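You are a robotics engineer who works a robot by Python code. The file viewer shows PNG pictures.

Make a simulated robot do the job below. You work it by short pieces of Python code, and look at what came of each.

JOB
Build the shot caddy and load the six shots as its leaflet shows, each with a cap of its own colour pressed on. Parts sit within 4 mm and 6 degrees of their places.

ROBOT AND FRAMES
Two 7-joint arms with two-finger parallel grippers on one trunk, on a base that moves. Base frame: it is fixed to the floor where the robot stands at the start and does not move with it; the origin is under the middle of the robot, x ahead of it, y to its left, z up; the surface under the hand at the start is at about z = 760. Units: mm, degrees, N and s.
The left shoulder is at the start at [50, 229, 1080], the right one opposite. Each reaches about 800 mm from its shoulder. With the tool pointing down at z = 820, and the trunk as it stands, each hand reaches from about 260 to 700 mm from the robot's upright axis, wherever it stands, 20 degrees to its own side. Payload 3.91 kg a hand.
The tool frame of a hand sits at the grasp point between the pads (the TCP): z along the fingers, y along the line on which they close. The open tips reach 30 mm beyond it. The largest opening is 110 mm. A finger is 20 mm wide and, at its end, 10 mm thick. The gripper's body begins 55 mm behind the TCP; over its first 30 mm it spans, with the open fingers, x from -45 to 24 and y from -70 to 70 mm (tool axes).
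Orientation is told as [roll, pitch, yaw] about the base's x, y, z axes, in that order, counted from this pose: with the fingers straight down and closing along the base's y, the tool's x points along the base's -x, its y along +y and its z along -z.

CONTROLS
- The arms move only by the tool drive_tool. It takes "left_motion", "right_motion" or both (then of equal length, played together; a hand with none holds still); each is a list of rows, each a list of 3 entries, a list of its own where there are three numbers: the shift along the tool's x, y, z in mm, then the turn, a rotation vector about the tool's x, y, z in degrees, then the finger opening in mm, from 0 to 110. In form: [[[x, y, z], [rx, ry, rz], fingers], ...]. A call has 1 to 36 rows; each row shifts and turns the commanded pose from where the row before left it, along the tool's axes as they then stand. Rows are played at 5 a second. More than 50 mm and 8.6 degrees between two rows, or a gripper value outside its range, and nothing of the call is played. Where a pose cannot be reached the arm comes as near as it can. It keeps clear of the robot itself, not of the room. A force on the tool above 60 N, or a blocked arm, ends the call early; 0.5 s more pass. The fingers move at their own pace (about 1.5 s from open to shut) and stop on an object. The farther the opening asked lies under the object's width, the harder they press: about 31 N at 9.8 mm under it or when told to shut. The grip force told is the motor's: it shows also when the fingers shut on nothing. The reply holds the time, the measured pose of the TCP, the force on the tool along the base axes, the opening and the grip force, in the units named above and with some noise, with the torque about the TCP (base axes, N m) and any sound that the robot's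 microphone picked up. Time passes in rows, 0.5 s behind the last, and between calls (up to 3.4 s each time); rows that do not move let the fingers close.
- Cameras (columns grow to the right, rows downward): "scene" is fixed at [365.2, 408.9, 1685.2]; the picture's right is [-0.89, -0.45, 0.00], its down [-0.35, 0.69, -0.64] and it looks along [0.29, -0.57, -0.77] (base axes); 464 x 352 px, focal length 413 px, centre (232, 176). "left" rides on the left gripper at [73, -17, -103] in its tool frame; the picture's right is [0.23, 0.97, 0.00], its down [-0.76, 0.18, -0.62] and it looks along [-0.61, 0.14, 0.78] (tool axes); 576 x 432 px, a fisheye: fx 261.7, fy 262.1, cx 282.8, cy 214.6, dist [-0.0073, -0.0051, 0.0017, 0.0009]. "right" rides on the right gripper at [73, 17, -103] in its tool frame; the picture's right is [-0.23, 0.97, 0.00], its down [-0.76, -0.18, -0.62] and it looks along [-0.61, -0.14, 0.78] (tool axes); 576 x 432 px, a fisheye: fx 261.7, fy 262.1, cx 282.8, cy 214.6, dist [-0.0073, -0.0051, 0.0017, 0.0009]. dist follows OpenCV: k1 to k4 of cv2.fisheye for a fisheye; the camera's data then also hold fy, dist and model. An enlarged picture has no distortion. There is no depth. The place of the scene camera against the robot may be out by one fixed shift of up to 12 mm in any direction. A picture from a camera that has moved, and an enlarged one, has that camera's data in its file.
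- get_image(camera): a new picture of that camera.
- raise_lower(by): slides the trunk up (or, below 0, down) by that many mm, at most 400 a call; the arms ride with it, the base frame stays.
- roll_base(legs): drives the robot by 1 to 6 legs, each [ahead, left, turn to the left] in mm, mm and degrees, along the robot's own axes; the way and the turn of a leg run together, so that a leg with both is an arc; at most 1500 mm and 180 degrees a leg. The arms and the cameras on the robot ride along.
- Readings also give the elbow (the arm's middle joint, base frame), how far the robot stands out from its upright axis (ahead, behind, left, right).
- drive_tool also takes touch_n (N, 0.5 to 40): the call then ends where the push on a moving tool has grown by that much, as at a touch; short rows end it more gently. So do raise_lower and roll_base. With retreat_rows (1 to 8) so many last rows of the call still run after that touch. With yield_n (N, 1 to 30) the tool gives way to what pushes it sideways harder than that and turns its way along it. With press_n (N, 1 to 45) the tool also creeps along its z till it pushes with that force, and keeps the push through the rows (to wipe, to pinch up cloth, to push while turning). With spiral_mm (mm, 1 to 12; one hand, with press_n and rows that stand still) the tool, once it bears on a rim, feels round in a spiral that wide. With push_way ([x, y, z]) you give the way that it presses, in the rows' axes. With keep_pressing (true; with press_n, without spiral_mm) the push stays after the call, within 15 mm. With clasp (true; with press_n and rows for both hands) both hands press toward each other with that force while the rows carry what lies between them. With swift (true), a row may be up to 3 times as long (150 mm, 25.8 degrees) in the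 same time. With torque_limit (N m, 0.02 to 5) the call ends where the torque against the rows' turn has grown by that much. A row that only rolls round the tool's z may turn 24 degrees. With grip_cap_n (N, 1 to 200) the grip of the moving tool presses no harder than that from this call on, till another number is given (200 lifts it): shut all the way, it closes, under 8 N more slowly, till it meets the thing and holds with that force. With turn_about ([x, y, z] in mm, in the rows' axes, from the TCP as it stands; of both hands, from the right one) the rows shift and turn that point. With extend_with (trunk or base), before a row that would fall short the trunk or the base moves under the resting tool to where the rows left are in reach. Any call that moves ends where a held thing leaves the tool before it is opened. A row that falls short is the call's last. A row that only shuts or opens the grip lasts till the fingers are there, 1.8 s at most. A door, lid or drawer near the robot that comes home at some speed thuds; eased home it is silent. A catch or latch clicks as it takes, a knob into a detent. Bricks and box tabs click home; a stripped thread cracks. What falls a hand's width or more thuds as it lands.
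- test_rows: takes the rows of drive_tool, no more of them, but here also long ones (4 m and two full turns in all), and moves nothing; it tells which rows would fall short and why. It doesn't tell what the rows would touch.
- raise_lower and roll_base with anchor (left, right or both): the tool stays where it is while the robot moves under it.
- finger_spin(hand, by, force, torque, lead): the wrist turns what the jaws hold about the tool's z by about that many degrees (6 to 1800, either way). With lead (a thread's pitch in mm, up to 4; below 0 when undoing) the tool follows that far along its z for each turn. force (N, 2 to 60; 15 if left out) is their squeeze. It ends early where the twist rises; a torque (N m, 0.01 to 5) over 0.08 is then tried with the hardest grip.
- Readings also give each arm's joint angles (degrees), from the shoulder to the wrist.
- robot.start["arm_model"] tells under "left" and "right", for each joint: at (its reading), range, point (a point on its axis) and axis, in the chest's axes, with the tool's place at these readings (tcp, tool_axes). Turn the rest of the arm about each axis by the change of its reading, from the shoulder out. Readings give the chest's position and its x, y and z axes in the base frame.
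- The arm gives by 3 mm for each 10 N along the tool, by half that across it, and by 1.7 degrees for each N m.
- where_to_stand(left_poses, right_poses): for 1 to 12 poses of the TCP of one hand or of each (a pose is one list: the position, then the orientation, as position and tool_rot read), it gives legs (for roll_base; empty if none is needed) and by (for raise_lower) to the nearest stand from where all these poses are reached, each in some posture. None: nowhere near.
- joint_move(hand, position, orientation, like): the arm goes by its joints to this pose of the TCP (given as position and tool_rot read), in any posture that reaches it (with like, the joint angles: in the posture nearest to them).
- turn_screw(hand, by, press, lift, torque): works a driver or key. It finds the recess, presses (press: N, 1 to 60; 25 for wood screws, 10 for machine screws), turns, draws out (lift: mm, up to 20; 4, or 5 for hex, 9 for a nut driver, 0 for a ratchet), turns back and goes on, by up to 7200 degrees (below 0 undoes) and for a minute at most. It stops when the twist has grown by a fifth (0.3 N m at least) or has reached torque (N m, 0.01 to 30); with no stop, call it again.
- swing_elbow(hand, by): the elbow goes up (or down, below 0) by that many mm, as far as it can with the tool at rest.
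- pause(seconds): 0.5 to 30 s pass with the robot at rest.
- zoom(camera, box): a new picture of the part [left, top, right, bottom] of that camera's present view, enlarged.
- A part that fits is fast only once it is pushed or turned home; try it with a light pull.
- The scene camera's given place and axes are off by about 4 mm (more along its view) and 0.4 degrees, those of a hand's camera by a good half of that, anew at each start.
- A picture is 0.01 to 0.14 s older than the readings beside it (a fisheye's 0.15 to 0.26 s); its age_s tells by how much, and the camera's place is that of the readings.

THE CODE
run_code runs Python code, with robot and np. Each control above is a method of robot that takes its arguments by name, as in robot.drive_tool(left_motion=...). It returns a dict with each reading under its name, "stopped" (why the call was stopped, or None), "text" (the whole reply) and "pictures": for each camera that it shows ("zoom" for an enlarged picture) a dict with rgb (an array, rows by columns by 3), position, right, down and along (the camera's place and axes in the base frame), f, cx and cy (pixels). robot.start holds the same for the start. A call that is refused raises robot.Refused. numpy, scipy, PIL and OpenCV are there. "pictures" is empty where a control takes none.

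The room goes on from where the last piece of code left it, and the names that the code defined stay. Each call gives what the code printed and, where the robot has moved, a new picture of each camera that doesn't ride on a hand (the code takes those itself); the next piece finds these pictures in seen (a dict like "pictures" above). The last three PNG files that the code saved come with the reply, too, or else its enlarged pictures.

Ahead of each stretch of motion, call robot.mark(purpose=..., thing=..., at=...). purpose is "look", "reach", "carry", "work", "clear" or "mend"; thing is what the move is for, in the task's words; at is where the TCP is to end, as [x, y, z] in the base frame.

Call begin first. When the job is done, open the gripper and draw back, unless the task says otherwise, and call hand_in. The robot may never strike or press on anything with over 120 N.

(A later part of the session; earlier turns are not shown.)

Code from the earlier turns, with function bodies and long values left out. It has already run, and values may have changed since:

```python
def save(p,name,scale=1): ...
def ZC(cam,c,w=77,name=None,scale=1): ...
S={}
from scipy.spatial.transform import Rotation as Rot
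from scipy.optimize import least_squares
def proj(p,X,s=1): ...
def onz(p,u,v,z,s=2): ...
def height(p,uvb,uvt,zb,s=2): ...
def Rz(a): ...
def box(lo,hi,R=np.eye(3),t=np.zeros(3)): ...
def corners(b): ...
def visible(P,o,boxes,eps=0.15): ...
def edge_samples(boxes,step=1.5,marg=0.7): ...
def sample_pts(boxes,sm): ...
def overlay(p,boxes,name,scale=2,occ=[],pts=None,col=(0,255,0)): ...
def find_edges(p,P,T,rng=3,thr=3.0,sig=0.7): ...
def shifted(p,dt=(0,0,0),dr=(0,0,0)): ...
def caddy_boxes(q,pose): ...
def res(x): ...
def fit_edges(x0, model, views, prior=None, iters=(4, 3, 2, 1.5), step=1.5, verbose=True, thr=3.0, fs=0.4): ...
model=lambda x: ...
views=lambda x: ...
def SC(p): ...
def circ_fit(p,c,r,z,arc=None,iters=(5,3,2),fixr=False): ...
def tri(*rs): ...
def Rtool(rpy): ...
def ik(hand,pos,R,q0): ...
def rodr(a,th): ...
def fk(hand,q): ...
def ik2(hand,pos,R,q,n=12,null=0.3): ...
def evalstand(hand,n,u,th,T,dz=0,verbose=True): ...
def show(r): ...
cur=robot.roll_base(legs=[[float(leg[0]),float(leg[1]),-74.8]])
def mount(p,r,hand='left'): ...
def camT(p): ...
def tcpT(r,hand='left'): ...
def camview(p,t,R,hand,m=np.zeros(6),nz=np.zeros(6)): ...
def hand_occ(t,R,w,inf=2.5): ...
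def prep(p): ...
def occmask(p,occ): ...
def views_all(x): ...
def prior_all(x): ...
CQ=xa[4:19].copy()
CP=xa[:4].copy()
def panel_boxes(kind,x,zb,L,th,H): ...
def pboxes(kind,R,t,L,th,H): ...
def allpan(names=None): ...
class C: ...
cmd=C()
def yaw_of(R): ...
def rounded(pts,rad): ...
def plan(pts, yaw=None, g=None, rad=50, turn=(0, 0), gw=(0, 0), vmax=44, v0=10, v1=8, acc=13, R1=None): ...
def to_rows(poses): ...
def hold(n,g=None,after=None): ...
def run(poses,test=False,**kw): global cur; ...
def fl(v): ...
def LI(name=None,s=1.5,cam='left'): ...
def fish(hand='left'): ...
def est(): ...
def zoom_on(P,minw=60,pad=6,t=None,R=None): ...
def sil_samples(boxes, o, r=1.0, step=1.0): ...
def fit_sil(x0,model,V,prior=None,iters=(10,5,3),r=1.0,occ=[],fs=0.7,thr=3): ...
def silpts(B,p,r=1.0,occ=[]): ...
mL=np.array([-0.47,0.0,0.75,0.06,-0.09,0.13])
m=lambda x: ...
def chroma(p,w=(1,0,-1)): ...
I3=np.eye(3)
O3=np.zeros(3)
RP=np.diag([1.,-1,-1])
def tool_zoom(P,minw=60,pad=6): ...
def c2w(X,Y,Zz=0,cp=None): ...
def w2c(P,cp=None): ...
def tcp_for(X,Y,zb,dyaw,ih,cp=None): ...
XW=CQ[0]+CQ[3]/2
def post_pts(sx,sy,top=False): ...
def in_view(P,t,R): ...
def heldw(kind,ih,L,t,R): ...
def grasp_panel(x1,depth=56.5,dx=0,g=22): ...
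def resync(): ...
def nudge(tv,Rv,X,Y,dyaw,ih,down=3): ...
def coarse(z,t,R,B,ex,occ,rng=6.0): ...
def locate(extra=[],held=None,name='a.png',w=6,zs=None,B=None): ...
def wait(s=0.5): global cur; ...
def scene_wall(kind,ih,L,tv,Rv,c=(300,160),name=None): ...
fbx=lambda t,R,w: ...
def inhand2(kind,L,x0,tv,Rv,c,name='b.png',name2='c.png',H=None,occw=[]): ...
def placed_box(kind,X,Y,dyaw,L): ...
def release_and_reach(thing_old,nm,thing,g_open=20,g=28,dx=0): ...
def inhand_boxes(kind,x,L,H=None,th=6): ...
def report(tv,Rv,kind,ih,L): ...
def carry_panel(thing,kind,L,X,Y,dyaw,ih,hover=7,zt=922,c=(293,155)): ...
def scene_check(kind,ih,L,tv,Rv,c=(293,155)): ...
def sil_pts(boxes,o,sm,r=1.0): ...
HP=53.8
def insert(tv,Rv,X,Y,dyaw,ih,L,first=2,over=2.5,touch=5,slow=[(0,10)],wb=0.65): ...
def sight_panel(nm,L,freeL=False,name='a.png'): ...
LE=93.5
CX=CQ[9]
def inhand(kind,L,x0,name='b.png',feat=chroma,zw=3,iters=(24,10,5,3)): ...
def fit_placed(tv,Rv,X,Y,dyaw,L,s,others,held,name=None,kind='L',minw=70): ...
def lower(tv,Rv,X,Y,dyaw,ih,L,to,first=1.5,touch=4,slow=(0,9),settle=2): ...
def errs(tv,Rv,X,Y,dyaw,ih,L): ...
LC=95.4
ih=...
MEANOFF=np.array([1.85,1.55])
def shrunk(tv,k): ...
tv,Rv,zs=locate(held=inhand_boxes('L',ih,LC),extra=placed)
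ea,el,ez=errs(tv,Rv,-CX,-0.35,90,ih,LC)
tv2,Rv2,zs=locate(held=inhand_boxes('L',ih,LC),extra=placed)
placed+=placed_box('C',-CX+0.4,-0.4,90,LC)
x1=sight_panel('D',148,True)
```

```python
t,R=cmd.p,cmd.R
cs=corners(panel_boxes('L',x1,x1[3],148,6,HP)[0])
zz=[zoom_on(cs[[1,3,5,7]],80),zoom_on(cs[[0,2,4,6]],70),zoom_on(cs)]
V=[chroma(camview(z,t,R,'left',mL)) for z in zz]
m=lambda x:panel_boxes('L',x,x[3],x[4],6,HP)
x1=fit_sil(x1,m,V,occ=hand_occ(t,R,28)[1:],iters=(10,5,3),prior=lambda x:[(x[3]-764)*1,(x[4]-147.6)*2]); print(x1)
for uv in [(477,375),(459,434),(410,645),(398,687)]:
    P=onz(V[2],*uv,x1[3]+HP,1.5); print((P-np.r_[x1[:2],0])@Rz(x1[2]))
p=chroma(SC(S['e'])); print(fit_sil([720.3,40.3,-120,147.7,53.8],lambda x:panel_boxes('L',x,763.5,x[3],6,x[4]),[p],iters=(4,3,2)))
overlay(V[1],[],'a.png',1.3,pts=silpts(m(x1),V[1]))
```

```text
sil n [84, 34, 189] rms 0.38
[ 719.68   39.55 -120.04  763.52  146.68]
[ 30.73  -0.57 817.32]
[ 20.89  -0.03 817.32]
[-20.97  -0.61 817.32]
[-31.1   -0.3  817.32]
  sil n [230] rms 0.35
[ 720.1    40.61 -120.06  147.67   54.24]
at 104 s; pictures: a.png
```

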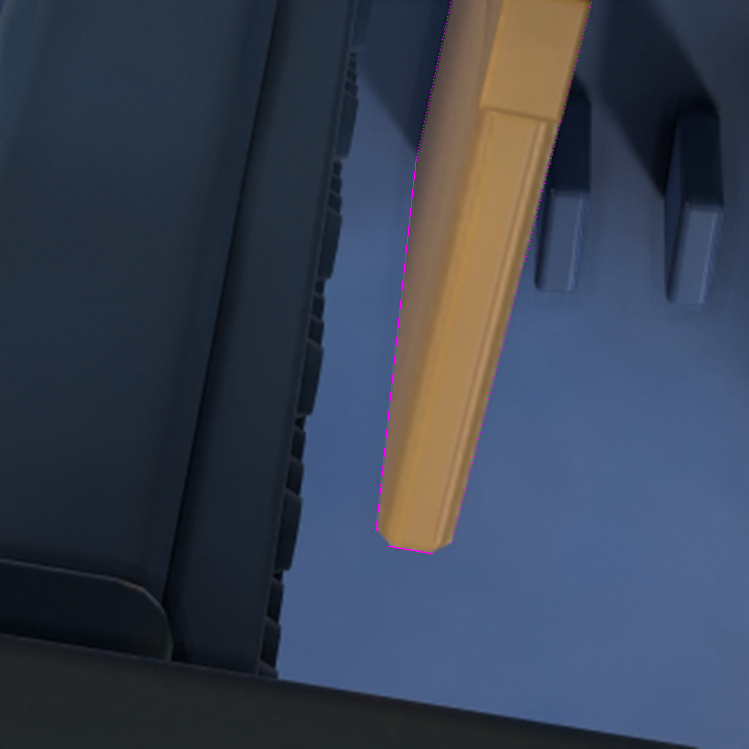

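```python
LD=147.4
grasp_panel(x1,depth=55,g=20,dx=0.5)
ih=inhand('D',LD,[0,-0.17,55,0,0,0])
if 4<cur['left_gripper_width']<7 and abs(ih[0])<3:
    ih=np.array([ih[0],-0.2,ih[2],0.03,0,0]); OFF=np.array([1.8,1.5,0])
    tv,Rv=carry_panel('long divider into the notches of the cross dividers','D',LD,0,-0.5,180,ih,hover=4,c=(293,155))
    held=heldw('L',ih,LD,tv,Rv)
    oth=lambda i:[b for j,b in enumerate(placed) if j not in i]
    wr=fit_placed(tv,Rv,XW,0,90,LE,(-40,40),oth([2]),held,'a.png'); wl=fit_placed(tv,Rv,-XW,0,90,LE,(-40,40),oth([3]),held,'b.png'); print(wr,wl)
```

```text
stopped: None | t 106.1 | pos [718.2, 39.9, 820.1] rot [0.0, 0.1, 60.1] F [0.2, 0.5, -0.1] M [0.01, 0.0, 0.0] w 4.9 gf 31.2 | q [82.1, 121.6, -100.6, 121.0, -95.4, 72.9, -45.3]
    ["left joints allow a turn about the tool's z of: [120.0, -220.0]"]
    meas-cmd [-1.73 -0.08  1.58] [-0.09  0.05  0.14]
  sil n [76, 109] rms 0.30
in hand [-0.2  -0.26 54.85  0.23 -0.06  0.03]
stopped: None | t 109.8 | pos [554.3, -367.4, 892.5] rot [-0.2, -0.1, 61.3] F [-0.2, 1.1, -0.2] M [-0.01, -0.04, 0.0] w 4.9 gf 31.0 | q [82.8, 42.1, -78.5, 80.2, -96.6, 95.6, -6.8]
    ["left joints allow a turn about the tool's z of: [160.0, -180.0]"]
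    meas-cmd [-0.54 -0.37  0.65] [-0.01 -0.22 -0.01]
n [0, 82, 224, 120, 789] rms 0.446
seen-meas [ 1.41  0.93 -0.41]  seen-cmd [0.87 0.56 0.23] [ 0.18 -0.21  0.1 ]
bottom near/far [74.72 -0.91 59.9 ] [-72.68  -0.64  60.57] top near/far [ 74.96  -1.   113.7 ] [-72.43  -0.74 114.37]
want 0 -0.5
  sil n [72] rms 0.32
Traceback (most recent call last):
  File "code67", line 10, in <module>
    wr=fit_placed(tv,Rv,XW,0,90,LE,(-40,40),oth([2]),held,'a.png'); wl=fit_placed(tv,Rv,-XW,0,90,LE,(-40,40),oth([3]),held,'b.png'); print(wr,wl)
                                                                       ~~~~~~~~~~^^^^^^^^^^^^^^^^^^^^^^^^^^^^^^^^^^^^^^^^^^^^^^^^^^
  File "code58", line 8, in fit_placed
    x=fit_sil([0,0],m,[z],occ=occ,iters=(7,4,3),prior=lambda x:[x[0]*.5,x[1]*2])
  File "code26", line 41, in fit_sil
    oo=least_squares(f,x,max_nfev=25); x=oo.x
  File "code26", line 39, in f
    out=np.concatenate(out); out=np.sign(out)*fs*np.sqrt(np.log1p((out/fs)**2))
ValueError: need at least one array to concatenate
at 110 s; pictures: scene, b.png, c.png, a.png
```

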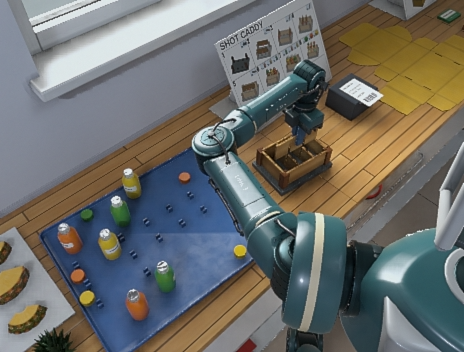

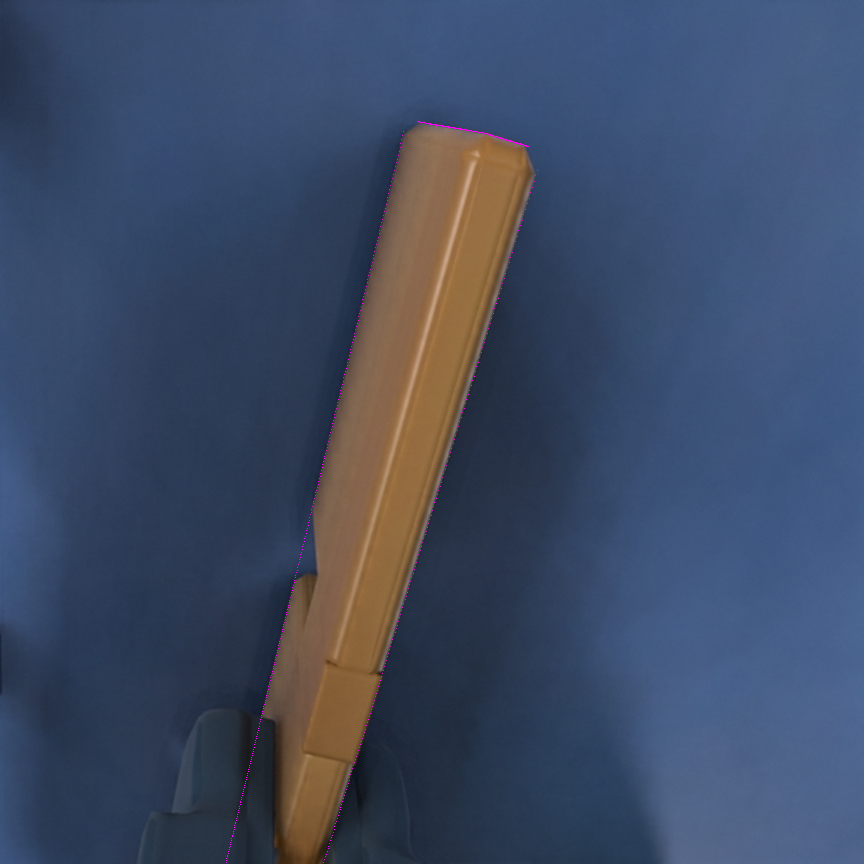

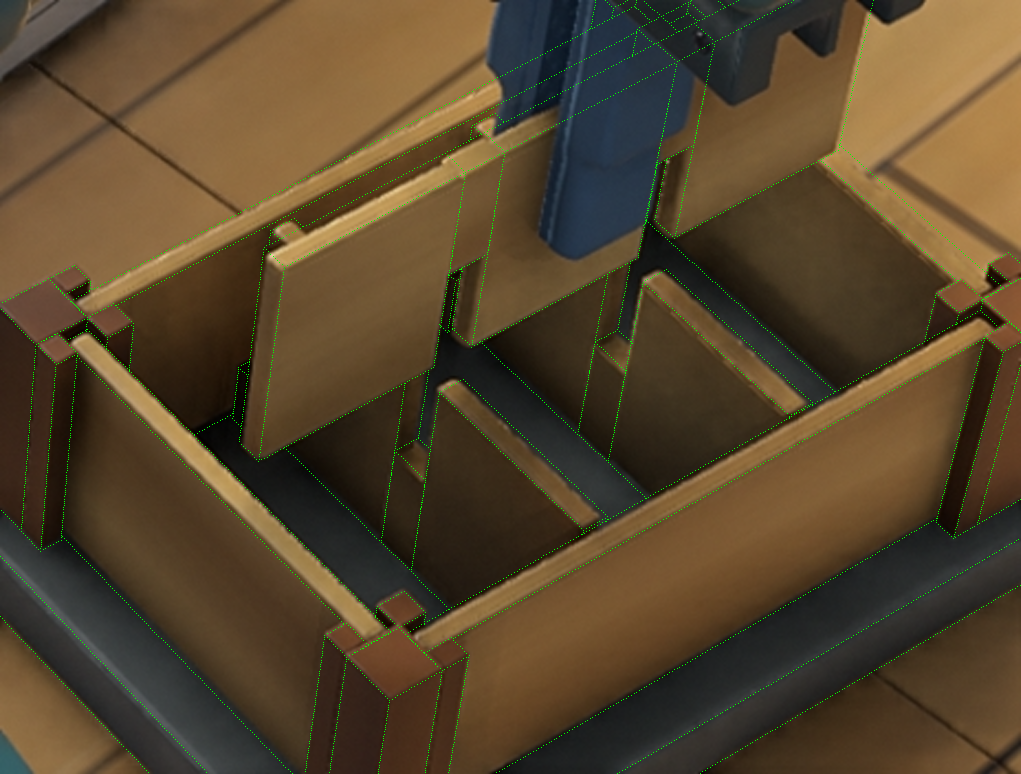

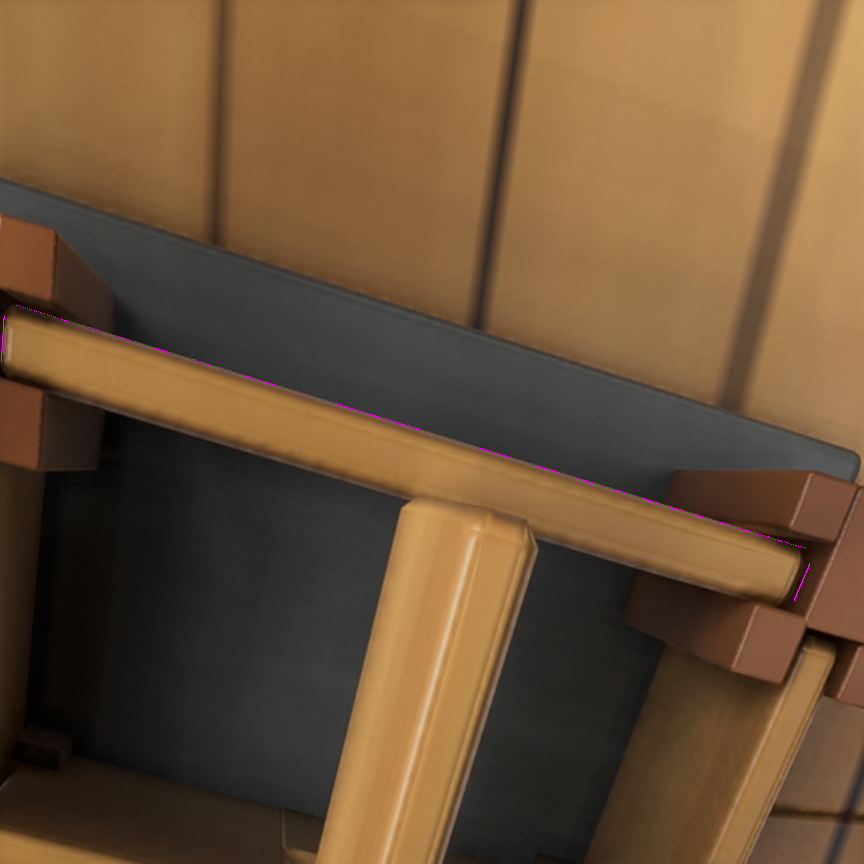

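```python
print('right (offset toward -X)',wr)
def fit_placed_scene(X,Y,dyaw,L,others,c,name=None):
    Rr=Rz(CP[3]+dyaw); cc=c2w(X,Y,0); z=SC(prep(ZC('scene',c,72)))
    m=lambda x:pboxes('L',Rr,cc+Rr@[0,x[0],0],L,6,HP)
    occ=[(lo-.5,hi+.5,R_,t_) for lo,hi,R_,t_ in caddy_boxes(CQ,CP)[1:]+others]
    x=fit_sil([0],m,[z],occ=occ,iters=(4,3,2))
    if name: overlay(z,[],name,2.2,pts=silpts(m(x),z,occ=occ))
    return x
print('left',fit_placed_scene(-XW,0,90,LE,oth([3])+held,(280,160),'c.png'))
print('right',fit_placed_scene(XW,0,90,LE,oth([2])+held,(305,150)))
```

```text
right (offset toward -X) [ 0.44 -0.16]
  sil n [124] rms 0.37
left [-0.61]
  sil n [62] rms 0.37
right [0.17]
at 110 s; pictures: c.png
```

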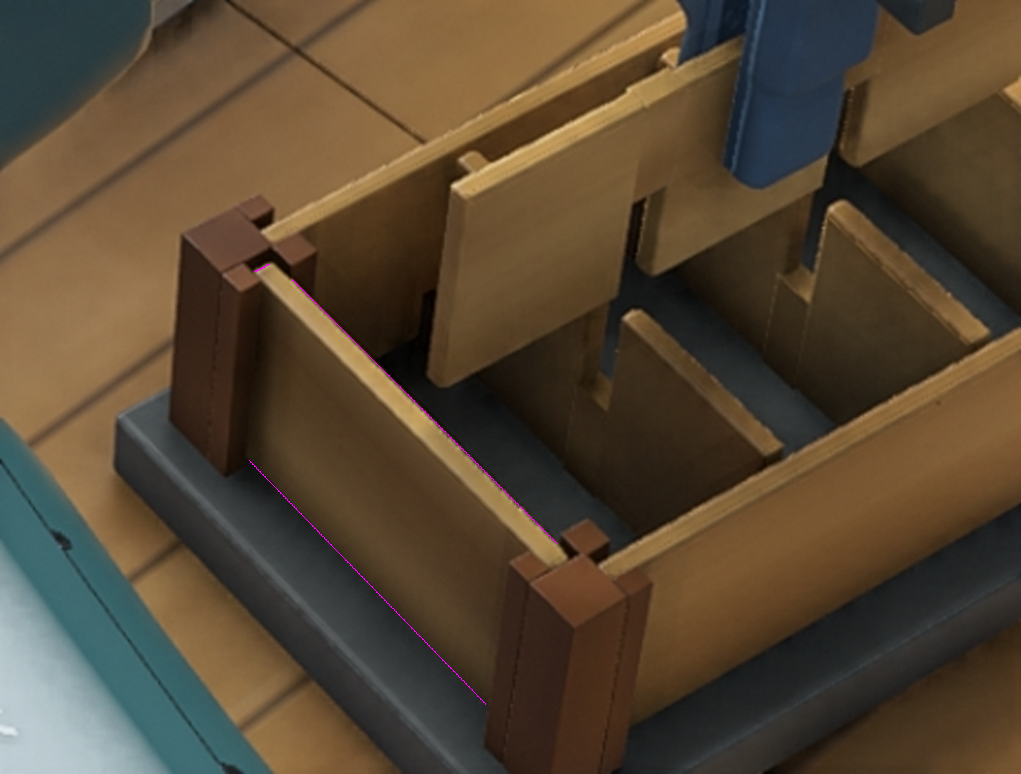

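```python
lower(shrunk(tv,0.3),Rv,-0.05,-0.5,180,ih,LD,57,first=1.6)
tv,Rv,zs=locate(held=inhand_boxes('L',ih,LD),extra=placed,name=None); E=report(tv,Rv,'D',ih,LD)
zq=zoom_on([c2w(74+a,b,54) for a in (-8,8) for b in (-8,8)],55); save(zq,'b.png',1.4)
```

```text
correction -0.6678552852599708 0.15766824776669175 yaw 0.1
stopped: None | t 110.8 | pos [554.5, -367.7, 888.3] rot [-0.2, -0.1, 61.3] F [0.5, -0.3, -0.3] M [0.0, 0.04, -0.01] w 4.9 gf 30.7 | q [82.5, 42.2, -78.6, 80.2, -96.7, 95.3, -6.9]
    ["left joints allow a turn about the tool's z of: [160.0, -180.0]"]
    meas-cmd [-0.8  -1.18 -0.32] [-0.01 -0.22 -0.11]
went down 4.2 of 3.2 rows 4
n [0, 83, 177, 181, 765] rms 0.441
seen-meas [1.86 1.93 0.63]  seen-cmd [1.06 0.75 0.31] [-0.01 -0.21 -0.01]
bottom near/far [73.96 -0.6  56.97] [-73.44  -0.32  57.2 ] top near/far [ 74.04  -0.77 110.77] [-73.36  -0.49 111.  ]
at 111 s; pictures: scene, b.png
```

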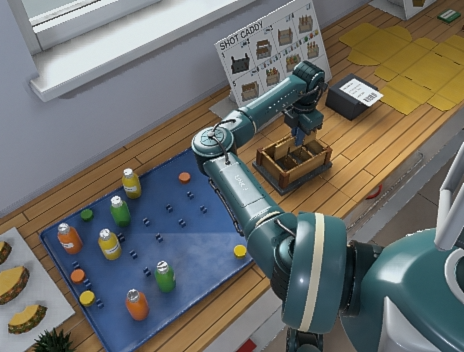

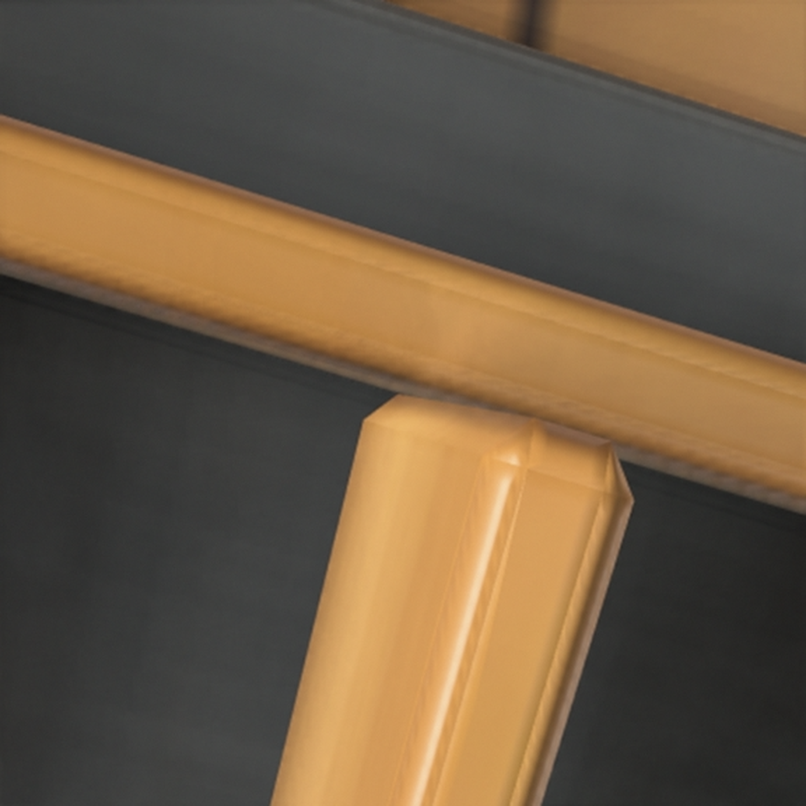

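```python
left=insert(tv,Rv,0.0,-0.5,180,ih,LD,first=1.5,slow=[(0,6),(26,32)],wb=0.9)
tv2,Rv2,zs=locate(held=inhand_boxes('L',ih,LD),extra=placed); E=report(tv2,Rv2,'D',ih,LD)
```

```text
correction -0.269018744725092 -0.02641915301390957 yaw 0.11
stopped: stopped in row 20 (left hand): the force on the tool changed by as much as was asked; the commanded pose now lies on the row's line, as far along as the tool got | t 115.4 | pos [555.4, -365.5, 833.8] rot [-0.1, 0.1, 61.7] F [-0.2, 0.5, 0.8] M [-0.07, 0.06, 0.0] w 4.9 gf 30.4 | q [77.1, 42.0, -80.3, 79.4, -99.7, 89.1, -7.0]
    ["left joints allow a turn about the tool's z of: [160.0, -180.0]", "stopped in row 20 (left hand): the force on the tool changed by as much as was asked; the commanded pose now lies on the row's line, as far along as the tool got"]
    resynced
went down 54.5 of 57.1 rows 21
n [0, 141, 146, 506] rms 0.423
seen-meas [ 1.56  0.52 -1.42]  seen-cmd [ 1.55  1.29 -1.74] [-0.1  -0.05  0.27]
bottom near/far [73.12 -0.04  0.61] [-74.28  -0.77   0.45] top near/far [73.06 -0.12 54.41] [-74.34  -0.85  54.25]
at 115 s; pictures: scene, a.png
```

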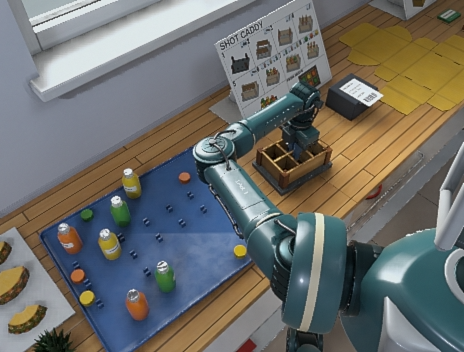

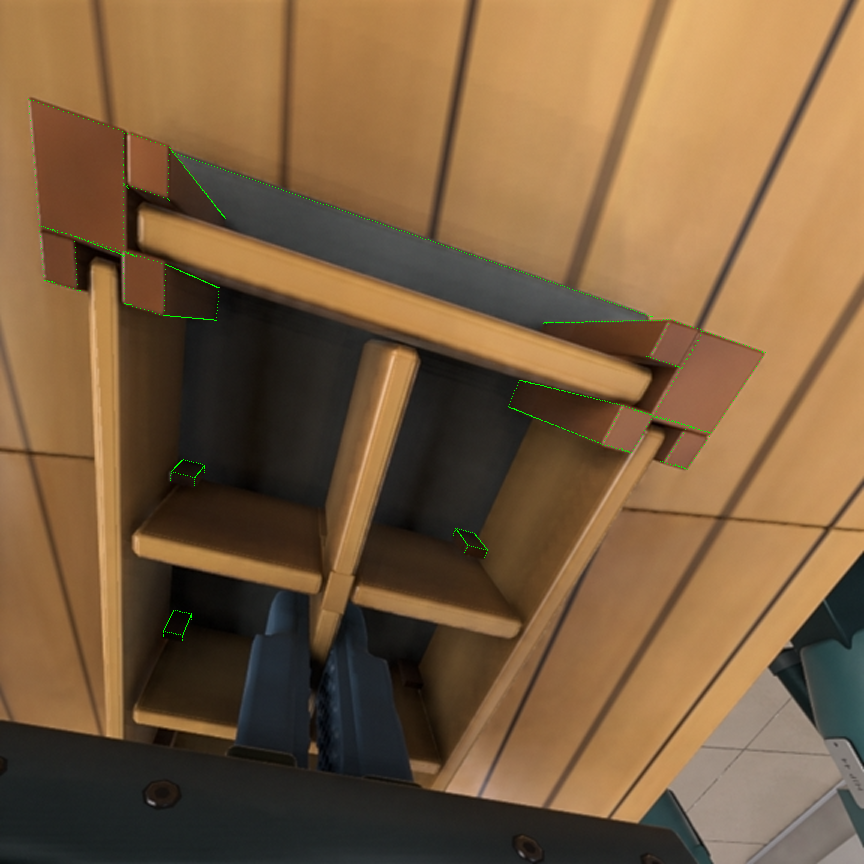

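```python
placed+=placed_box('D',-0.5,-0.4,0,LD)
def rev_spec(prof,o,c,Rb=I3,step=1.2):
    # samples (segment or vertex, fraction, side) of the outline of a turned shape; prof: (r,z) from the bottom up
    out=[]
    for i in range(len(prof)-1):
        n=int(np.clip(np.hypot(*(np.array(prof[i+1])-prof[i]))/step,2,40))
        if prof[i][0]>0 and prof[i+1][0]>0:
            for s in np.linspace(.08,.92,n): out+=[(0,i,s,1),(0,i,s,-1)]
    for i in range(1,len(prof)-1):
        for ph in np.radians(np.arange(0,360,4)): out.append((1,i,ph,0))
    return np.array(out)
def rev_pts(prof,o,c,Rb,sp):
    prof=np.array(prof,float); oo=(o-c)@Rb; d=np.diff(prof,axis=0); N=np.c_[d[:,1],-d[:,0]]; N/=np.linalg.norm(N,axis=1,keepdims=True)+1e-12
    rho=np.hypot(oo[0],oo[1]); a0=np.arctan2(oo[1],oo[0]); i=sp[:,1].astype(int); seg=sp[:,0]==0
    rz=np.where(seg[:,None],prof[i]+d[np.minimum(i,len(d)-1)]*sp[:,2:3],prof[i]); n=N[np.minimum(i,len(d)-1)]
    with np.errstate(divide='ignore',invalid='ignore'):
        cs=(n[:,0]*rz[:,0]+n[:,1]*(rz[:,1]-oo[2]))/(n[:,0]*rho)
    ph=np.where(seg,a0+sp[:,3]*np.arccos(np.clip(np.nan_to_num(cs),-1,1)),a0+sp[:,2])
    P=np.c_[rz[:,0]*np.cos(ph),rz[:,0]*np.sin(ph),rz[:,1]]
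    def facing(n): return n[:,0]*(np.cos(ph)*(oo[0]-P[:,0])+np.sin(ph)*(oo[1]-P[:,1]))+n[:,1]*(oo[2]-P[:,2])>0
    ok=np.where(seg,np.abs(cs)<1,facing(n)!=facing(N[np.maximum(i-1,0)]))
    dd=d[np.minimum(i,len(d)-1)]
    T=np.where(seg[:,None],np.c_[dd[:,0]*np.cos(ph),dd[:,0]*np.sin(ph),dd[:,1]],np.c_[-np.sin(ph),np.cos(ph),0*ph]); T/=np.linalg.norm(T,axis=1,keepdims=True)+1e-12
    return P@Rb.T+c,T@Rb.T,ok
def rev_free(P,o,prof,c,Rb,eps=0.25,both=True):
    prof=np.array(prof,float); pp=(P-c)@Rb; oo=(o-c)@Rb; d=oo-pp; d/=np.linalg.norm(d,axis=1,keepdims=True)
    ss=np.arange(-110 if both else 0,110,1.0); Q=pp[:,None]+d[:,None]*ss[None,:,None]
    zz=prof[1:-1,1]+np.arange(len(prof)-2)*1e-6
    r=np.interp(Q[...,2],zz,prof[1:-1,0]); ins=(np.hypot(Q[...,0],Q[...,1])<r-eps)&(Q[...,2]>zz[0]+eps)&(Q[...,2]<zz[-1]-eps)
    return ~ins.any(1)
def fit_rev(x0,model,V,prior=None,iters=(8,5,3),occ=[],occr=[],fs=0.6,thr=3,sel=None,quiet=False):
    x=np.array(x0,float)
    for rng in iters:
        prof,c,Rb=model(x); M=[]
        for p in V:
            o=np.array(p['position']); sp=rev_spec(prof,o,c); P,T,k=rev_pts(prof,o,c,Rb,sp); sp=sp[k];P=P[k];T=T[k]
            k=rev_free(P,o,prof,c,Rb)&visible(P,o,occ)
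            for pr,cc,RR in occr: k&=rev_free(P,o,pr,cc,RR,-1.5,False)
            if sel is not None: k&=sel((P-c)@Rb)
            e,n,ok,g=find_edges(p,P,T,rng,thr); k&=ok
            M.append((o,sp[k],e[k],n[k],np.sqrt(np.clip(g[k]/12,0,1))))
        def f(x):
            prof,c,Rb=model(x); out=np.concatenate([gw*((proj(p,rev_pts(prof,o,c,Rb,sp)[0])-e)*n).sum(1) for p,(o,sp,e,n,gw) in zip(V,M) if len(sp)])
            out=np.sign(out)*fs*np.sqrt(np.log1p((out/fs)**2))
            return np.r_[out,prior(x)] if prior else out
        oo=least_squares(f,x,max_nfev=25); x=oo.x
    if not quiet: print('  rev n',[len(m[1]) for m in M],'rms %.2f'%np.sqrt(np.mean(oo.fun**2)))
    return x
def revdraw(mod,p,occ=[]):
    prof,c,Rb=mod; o=np.array(p['position']); sp=[(0,i,s,k) for i in range(1,len(prof)-2) for s in np.linspace(0,1,60) for k in (1,-1)]+[(1,i,a,0) for i in range(1,len(prof)-1) for a in np.linspace(0,6.283,300)]
    P,T,k=rev_pts(prof,o,c,Rb,np.array(sp)); P=P[k]; return P[rev_free(P,o,prof,c,Rb)&visible(P,o,occ)]
def bprof(q):
    rb,hb,rm,hm,rn,hn,ht,ch=q
    return [(0,0),(rb-ch,0),(rb,ch),(rb,hb),(rm,hm),(rn,hn),(rn,ht),(0,ht)]
BQ=np.array([21.3,60,18,68,10.7,75,90,1.5])
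for k in 'ghi': prep(S[k])
BOT={}
for nm,k,top in [('Y1','g',(533,68)),('G1','g',(395,399)),('O1','h',(211,304)),('Y2','h',(637,364)),('G2','i',(590,104)),('O2','i',(288,400))]:
    p=SC(S[k]); c=onz(p,*top,763.5+90); BOT[nm]=dict(k=k,xy=c[:2]); print(nm,c)
for k,f_ in zip('ghi','abc'):
    p=SC(S[k]); overlay(p,[],f_+'.png',2,pts=np.concatenate([revdraw((bprof(BQ),np.r_[b['xy'],763.5],I3),p) for b in BOT.values() if b['k']==k]))
```

```text
Y1 [909.64 -78.17 853.5 ]
G1 [881.63   9.74 853.5 ]
O1 [943.13 128.75 853.5 ]
Y2 [847.47  97.93 853.5 ]
G2 [684.06 108.09 853.5 ]
O2 [702.64 190.84 853.5 ]
at 115 s; pictures: a.png, b.png, c.png
```

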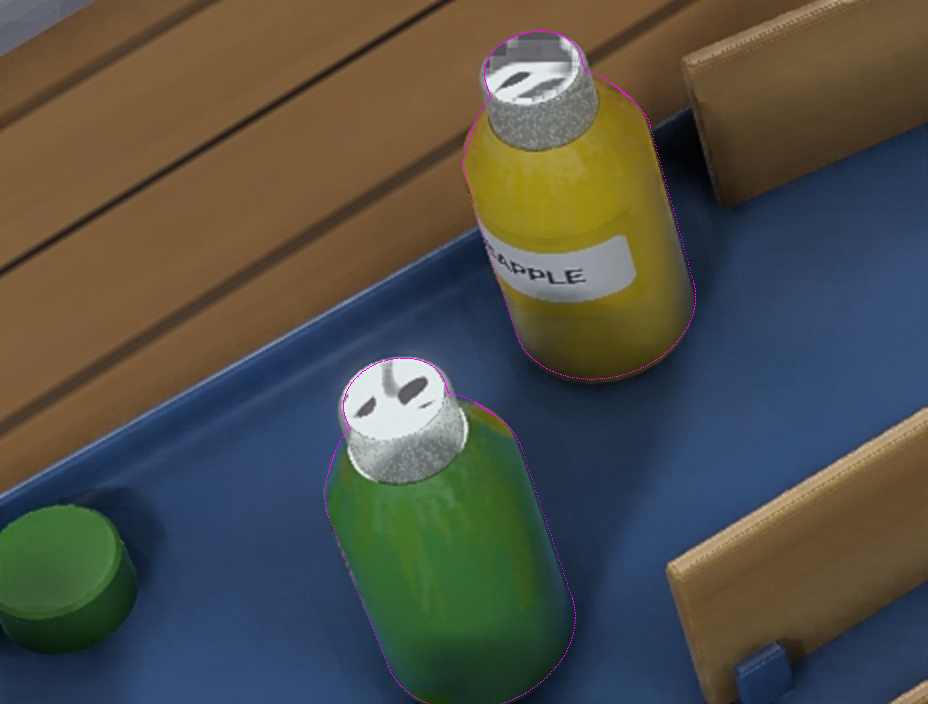

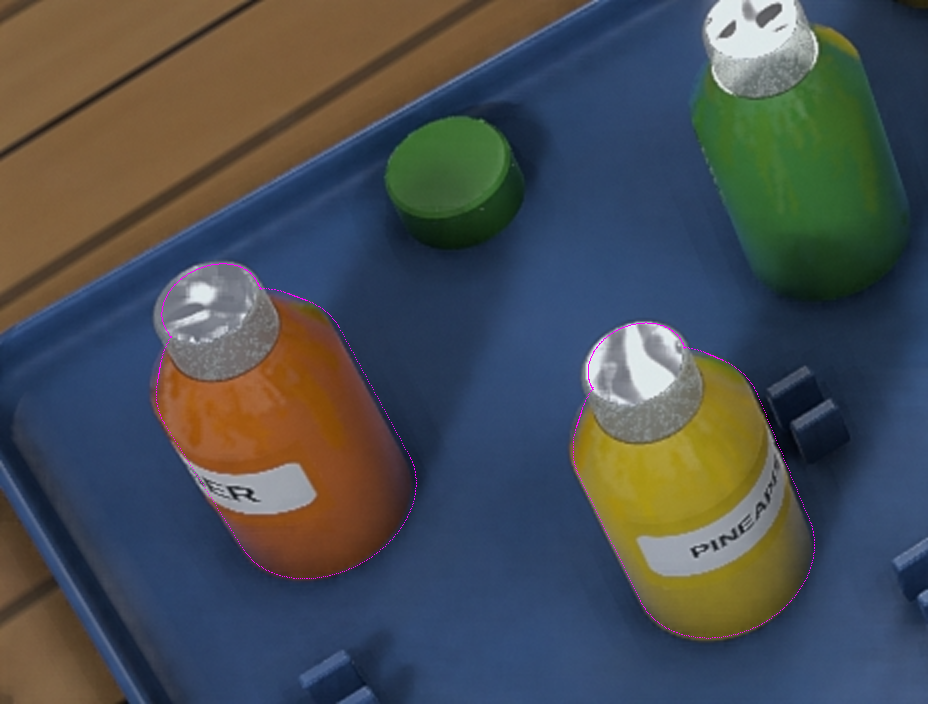

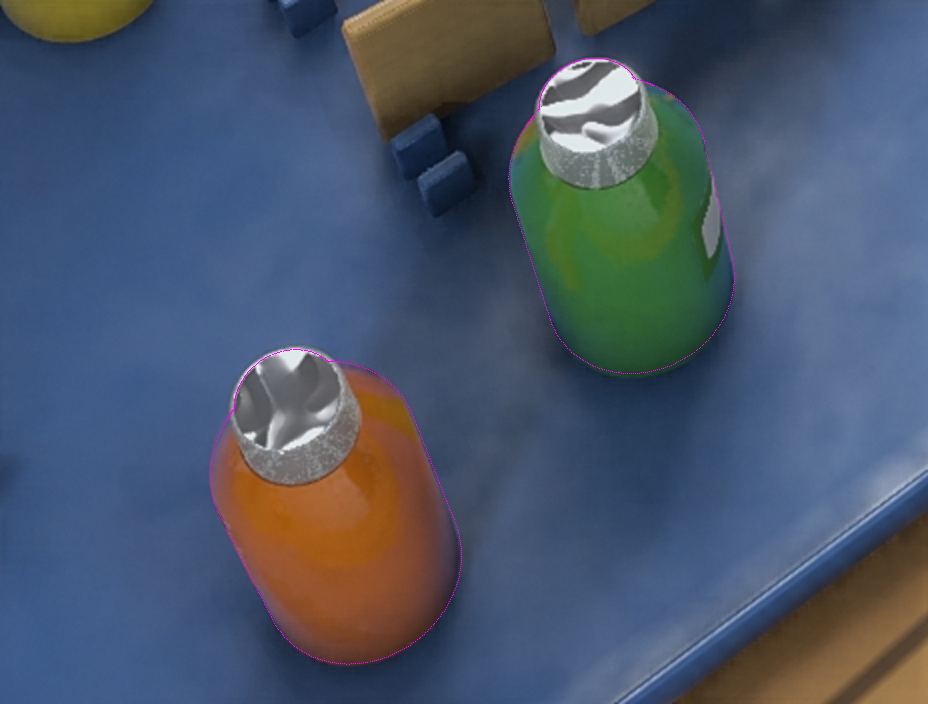

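```python
def bprof(q):
    rb,hb,rn,hn,rt,ht,ch=q
    return [(0,0),(rb-ch,0),(rb,ch),(rb,hb),(rn,hn),(rn,ht-3),(rt,ht),(0,ht)]
BQ=np.array([21.1,60,12,75,10.8,90,1.5]); qs=[]
for nm,b in BOT.items():
    p=SC(S[b['k'] if nm!='G1' else 'h'])
    x=fit_rev(np.r_[b['xy'],BQ],lambda x:(bprof(x[2:]),np.r_[x[:2],763.5],I3),[p]+([SC(S['g'])] if nm=='G1' else []),iters=(4,3,2),prior=lambda x:(x[2:]-BQ)*[0.1,0.1,0.3,0.2,1,0.1,1],quiet=True)
    print(nm,x); qs.append(x[2:])
BQ=np.median(qs,0); print(BQ)
for nm,b in BOT.items():
    p=SC(S[b['k']]); b['xy']=fit_rev(b['xy'],lambda x:(bprof(BQ),np.r_[x[:2],763.5],I3),[p],iters=(4,3,2),quiet=True); print(nm,b['xy'])
p=SC(S['h']); overlay(p,[],'b.png',2,pts=np.concatenate([revdraw((bprof(BQ),np.r_[b['xy'],763.5],I3),p) for b in BOT.values() if b['k']=='h']))
def cprof(q): r,h,ch=q; return [(0,0),(r,0),(r,h-ch),(r-ch,h),(0,h)]
CAP={}
for nm,k,uv in [('o1','a',(663,494)),('g1','b',(759,376)),('y1','d',(562,625)),('o2','f',(316,388)),('y2','f',(411,613)),('g2','h',(449,166))]:
    p=SC(prep(S[k])); c=onz(p,*uv,763.5+16)
    x=fit_rev([c[0],c[1],15.5,16],lambda x:(cprof([x[2],x[3],1]),np.r_[x[:2],763.5],I3),[p],iters=(5,3,2),quiet=True); CAP[nm]=x[:2]; print(nm,x)
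```

```text
Y1 [908.93 -77.05  21.07  62.73  12.1   76.23  11.17  90.79   1.43]
G1 [881.15  10.5   21.06  62.82  12.03  75.    11.15  90.94   1.47]
O1 [943.59 129.49  21.06  61.38  12.14  77.11  11.2   90.9    1.4 ]
Y2 [847.29  98.65  21.12  61.85  11.9   75.    10.78  91.39   1.47]
G2 [683.09 109.06  20.91  63.73  12.12  75.    10.94  92.04   1.45]
O2 [702.41 191.3   21.07  59.75  12.05  75.    10.94  91.46   1.49]
[21.07 62.29 12.08 75.   11.05 91.16  1.46]
Y1 [908.88 -77.01]
G1 [881.14  10.51]
O1 [943.57 129.5 ]
Y2 [847.22  98.74]
G2 [683.32 108.8 ]
O2 [702.42 191.28]
o1 [ 807.42 -178.95   15.32   15.61]
g1 [ 641.68 -172.16   15.07   16.53]
y1 [566.09 -40.12  15.34  16.17]
o2 [877.46 190.01  15.51  15.  ]
y2 [823.57 222.67  15.54  14.89]
g2 [970.81  44.14  15.39  15.61]
at 115 s; pictures: b.png
```

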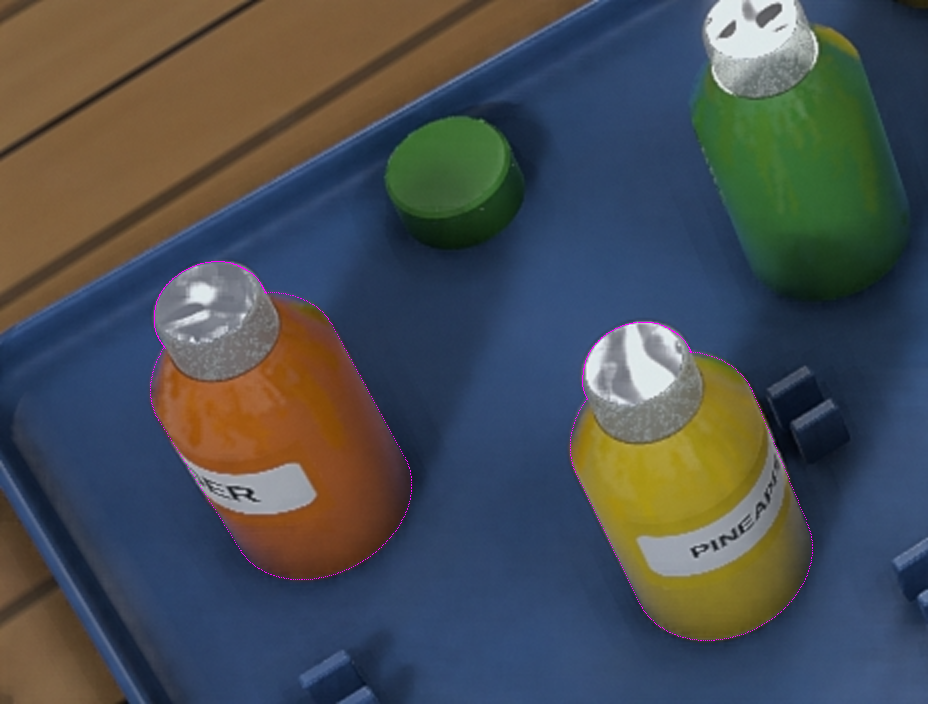

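```python
BQ=np.array([21.05,61.5,12.05,76.5,11.05,91.1,1.45]); BP=bprof(BQ); YAW=61.3; ZF=763.7
ontray=set(BOT)
def tray_bottles(skip=None): return [(BP,np.r_[BOT[n]['xy'],ZF],I3) for n in ontray if n!=skip]
def goto_bottle(thing_old,nm,thing,g_open,zt,g=40):
    tgt=np.r_[BOT[nm]['xy']-[1.0,0.8],902]
    robot.mark(purpose='clear',thing=thing_old,at=fl([*cmd.p[:2],zt]))
    run(hold(1,g_open))
    robot.mark(purpose='reach',thing=thing,at=fl([tgt[0],tgt[1],872]))
    ps=plan([[*cmd.p[:2],zt],[tgt[0],tgt[1],zt],tgt],yaw=YAW,g=g,rad=[(20,60),(60,20)],turn=(45,20),gw=(50,50))
    run(ps+hold(2,None,ps))
def sight_bottle(nm,name='a.png'):
    t,R=cmd.p,cmd.R; c=np.r_[BOT[nm]['xy']-[1.0,0.8],ZF]
    P=[c+[a,b,z] for a in (-22,22) for b in (-22,22) for z in (0,65)]+[c+[0,0,95]]
    V=[camview(zoom_on(P,70,4),t,R,'left',mL)]
    m=lambda x:(BP,np.r_[x[:2],x[2]],I3); occ=hand_occ(t,R,cmd.g,1.5)[1:]+[box([-47,-85,-90],[24,85,-55],R,t)]
    x=fit_rev(c,m,V,occ=occ,iters=(20,12,6,3),prior=lambda x:[(x[2]-ZF)*1.5])
    print(nm,x,'in tool',(x-t)@R); overlay(V[0],[],name,1.5,pts=revdraw(m(x),V[0],occ)); return x
goto_bottle('long divider','G2','green shot for the back left cell',18,922)
xb=sight_bottle('G2')
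```

```text
stopped: None | t 116.0 | pos [556.2, -366.5, 833.1] rot [-0.1, 0.1, 61.7] F [-0.7, 0.5, -0.7] M [0.0, 0.0, -0.01] w 18.2 gf 0.1 | q [77.1, 41.9, -80.3, 79.1, -99.7, 89.1, -7.2]
    ["left joints allow a turn about the tool's z of: [160.0, -180.0]"]
    meas-cmd [ 0.8  -0.23 -1.02] [-0.14 -0.04  0.18]
stopped: None | t 119.9 | pos [681.7, 108.8, 901.9] rot [-0.1, 0.1, 61.5] F [-0.6, 0.2, -0.4] M [-0.01, 0.01, 0.01] w 40.3 gf 0.0 | q [83.3, 140.8, -86.4, 131.8, -86.4, 86.0, -52.8]
    ["left joints allow a turn about the tool's z of: [120.0, -220.0]"]
    meas-cmd [-0.62  0.8  -0.1 ] [-0.14 -0.04  0.2 ]
  rev n [180] rms 0.68
G2 [682.3  109.57 765.3 ] in tool [ -1.37   0.77 136.7 ]
at 120 s; pictures: scene, a.png
```

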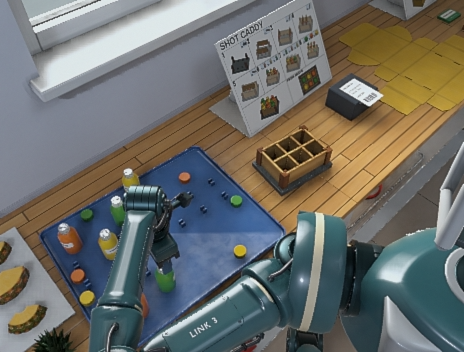

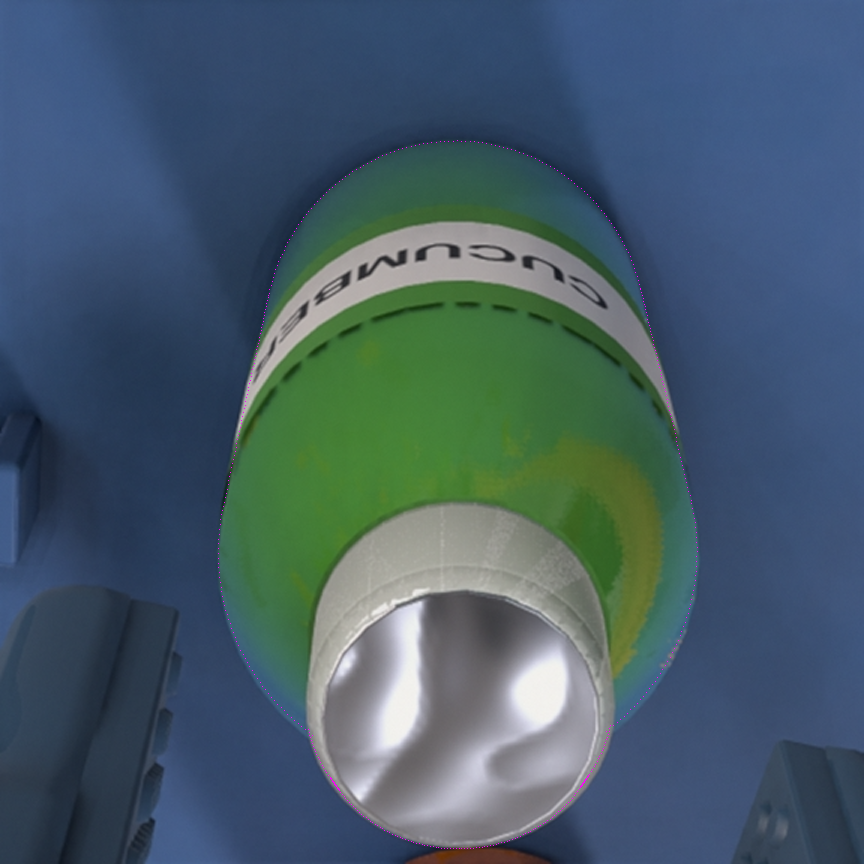

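```python
def grasp_bottle(xb):
    p=np.r_[xb[:2],(xb[2]+ZF+0.5)/2+108.3]
    ps=plan([p+[0,0,14],p],g=34,rad=6,vmax=14,v0=8,v1=6)
    ps+=hold(2,15.5,ps); run(ps)
def bmod(x,t=O3,R=I3):
    # x: bottom centre in the tool frame, and the lean about tool x and y
    return BP,t+R@np.array(x[:3]),R@Rot.from_euler('xy',x[3:5],degrees=True).as_matrix()@RP
def inhand_bottle(x0=(0,0,108.3,0,0),name='b.png',iters=(16,8,4,3)):
    x0=np.array(x0,float)
    P=[[a,b,z] for a in (-15,23) for b in (-23,23) for z in (109,45)]+[[0,0,15]]
    z=tool_zoom(P,70,4); occ=hand_occ(O3,I3,23,1.0)[1:]+[box([-47,-85,-90],[24,85,-55])]
    x=fit_rev(x0,bmod,[z],occ=occ,iters=iters,prior=lambda x:[(x[2]-x0[2])*1.5,x[3]*2,x[4]*2])
    print('bottle in hand',x); overlay(z,[],name,1.5,pts=revdraw(bmod(x),z,occ)); return x
grasp_bottle(xb); ib=inhand_bottle()
```

```text
stopped: None | t 121.6 | pos [681.6, 108.7, 873.9] rot [0.0, 0.1, 61.5] F [0.8, 0.3, 0.7] M [0.01, -0.06, -0.01] w 23.0 gf 23.1 | q [83.5, 140.5, -92.2, 131.6, -90.3, 82.0, -52.7]
    ["left joints allow a turn about the tool's z of: [120.0, -220.0]"]
    meas-cmd [-0.7  -0.87  0.85] [-0.09  0.05  0.2 ]
  rev n [119] rms 0.51
bottle in hand [ -0.32   0.04 108.69  -0.5   -0.76]
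at 122 s; pictures: scene, b.png
```

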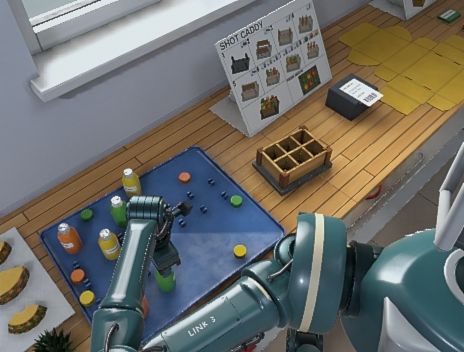

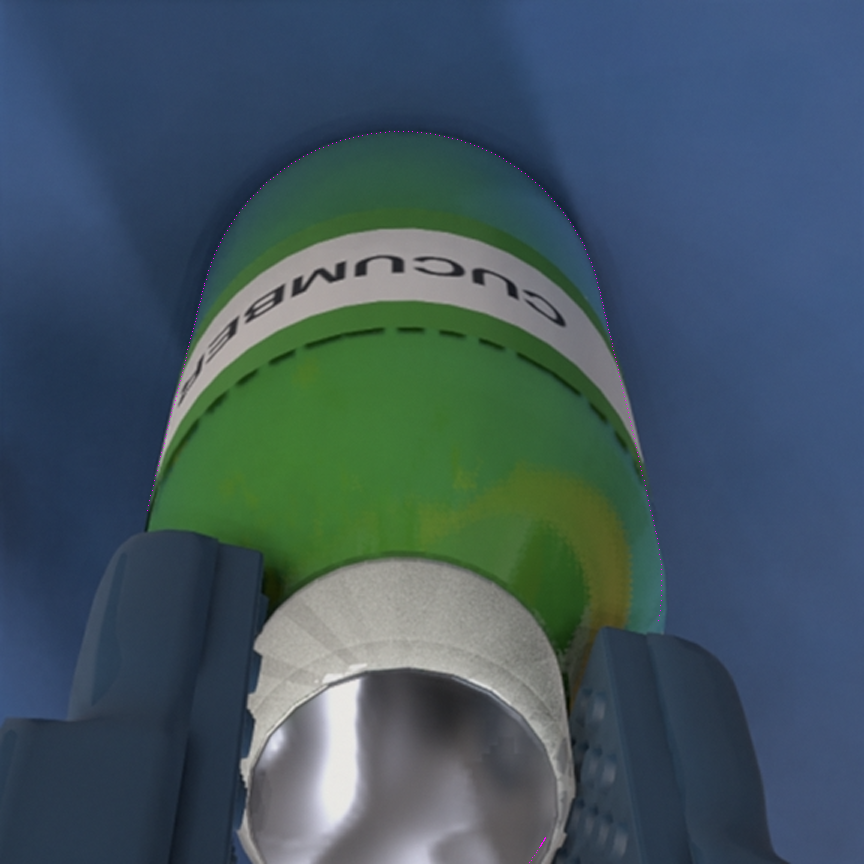

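```python
CELL={'BL':(-51.0,25.1),'BM':(0.4,25.5),'BR':(51.4,25.1),'FL':(-51.0,-25.8),'FM':(0.4,-26.3),'FR':(51.4,-25.8)}
incad={}
def cad_bottle_boxes():
    return [b for c in incad.values() for b in (box([-19,-19,0],[19,19,68],Rz(CP[3]),c2w(*c)),box([-15,-15,0],[15,15,68],Rz(CP[3]+45),c2w(*c)),box([-21,-21,0],[21,21,64],Rz(CP[3]+45),c2w(*c)),box([-14,-14,0],[14,14,97],Rz(CP[3]),c2w(*c)))]
def clearance(ps,ib,skip):
    worst=1e9
    obs=[(np.r_[BOT[n]['xy'],ZF]) for n in ontray if n!=skip]+[c2w(*c) for c in incad.values()]
    Q=np.array([cmd.p]+[p for p,_,_ in ps]); Q=np.concatenate([np.linspace(a,b,8) for a,b in zip(Q[:-1],Q[1:])])
    for q in Q:
        zb=q[2]-ib[2]
        for o in obs:
            d=np.linalg.norm(q[:2]-o[:2]); h=zb-o[2]
            worst=min(worst,max(d-33.1,h-91),max(d-42.1,h-76))
    return worst
def carry_bottle(thing,nm,cell,ib,zt,rad1=(40,50),rad2=(40,22)):
    X,Y=CELL[cell]; R=Rtool([0,0,YAW]); tp=c2w(X,Y,61)-R@ib[:3]-np.r_[MEANOFF,0]
    ps=plan([[*cmd.p[:2],zt],[tp[0],tp[1],zt],tp],yaw=YAW,rad=[rad1,rad2],vmax=42,acc=11)
    print('clearance to other shots',round(clearance(ps,ib,nm),1))
    if clearance(ps,ib,nm)<7: raise Exception('too near')
    t=robot.test_rows(left_motion=to_rows(ps))
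    if 'every row is in reach' not in t['text']: raise Exception(t['text'])
    robot.mark(purpose='carry',thing=thing,at=fl(tp-[0,0,61]))
    run(ps+hold(2,None,ps)); ontray.discard(nm)
def check_bottle(cell,ib,name='a.png'):
    ib=inhand_bottle(ib,iters=(10,6,3))
    held=[box([-21,-21,ib[2]-66],[21,21,ib[2]],I3,[ib[0],ib[1],0]),box([-21,-21,ib[2]-66],[21,21,ib[2]],Rz(45),[ib[0],ib[1],0])]
    tv,Rv,zs=locate(held=held,extra=placed+cad_bottle_boxes(),w=23,name=name)
    _,c,Rb=bmod(ib,tv,Rv); b0=w2c(c); b1=w2c(c+Rb@[0,0,55]); print('bottom',b0,'55 up',b1,'want',CELL[cell])
    return ib,tv,Rv,b0,b1
carry_bottle('green shot into the back left cell','G2','BL',ib,970)
ib,tv,Rv,b0,b1=check_bottle('BL',ib)
sv=SC(prep(ZC('scene',(288,155),72))); overlay(sv,[],'c.png',2,pts=revdraw(bmod(ib,tv,Rv),sv))
```

```text
clearance to other shots 42.1
stopped: None | t 125.5 | pos [601.2, -333.9, 947.1] rot [0.0, 0.1, 61.5] F [-0.2, -0.4, -1.0] M [0.0, 0.0, 0.01] w 23.0 gf 24.2 | q [84.5, 49.4, -71.4, 83.4, -95.2, 103.8, -11.1]
    ["left joints allow a turn about the tool's z of: [160.0, -180.0]"]
    meas-cmd [-0.59  0.82  0.4 ] [-0.09  0.05  0.2 ]
  rev n [120] rms 0.48
bottle in hand [ -0.24   0.01 108.3   -0.42  -1.35]
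n [141, 55, 173, 818] rms 0.364
seen-meas [-0.05  0.93 -1.32]  seen-cmd [-0.63  1.74 -0.92] [ 0.12 -0.11  0.36]
bottom [-50.2   22.92  60.47] 55 up [-48.76  23.3  115.45] want (-51.0, 25.1)
at 126 s; pictures: scene, b.png, a.png, c.png
```

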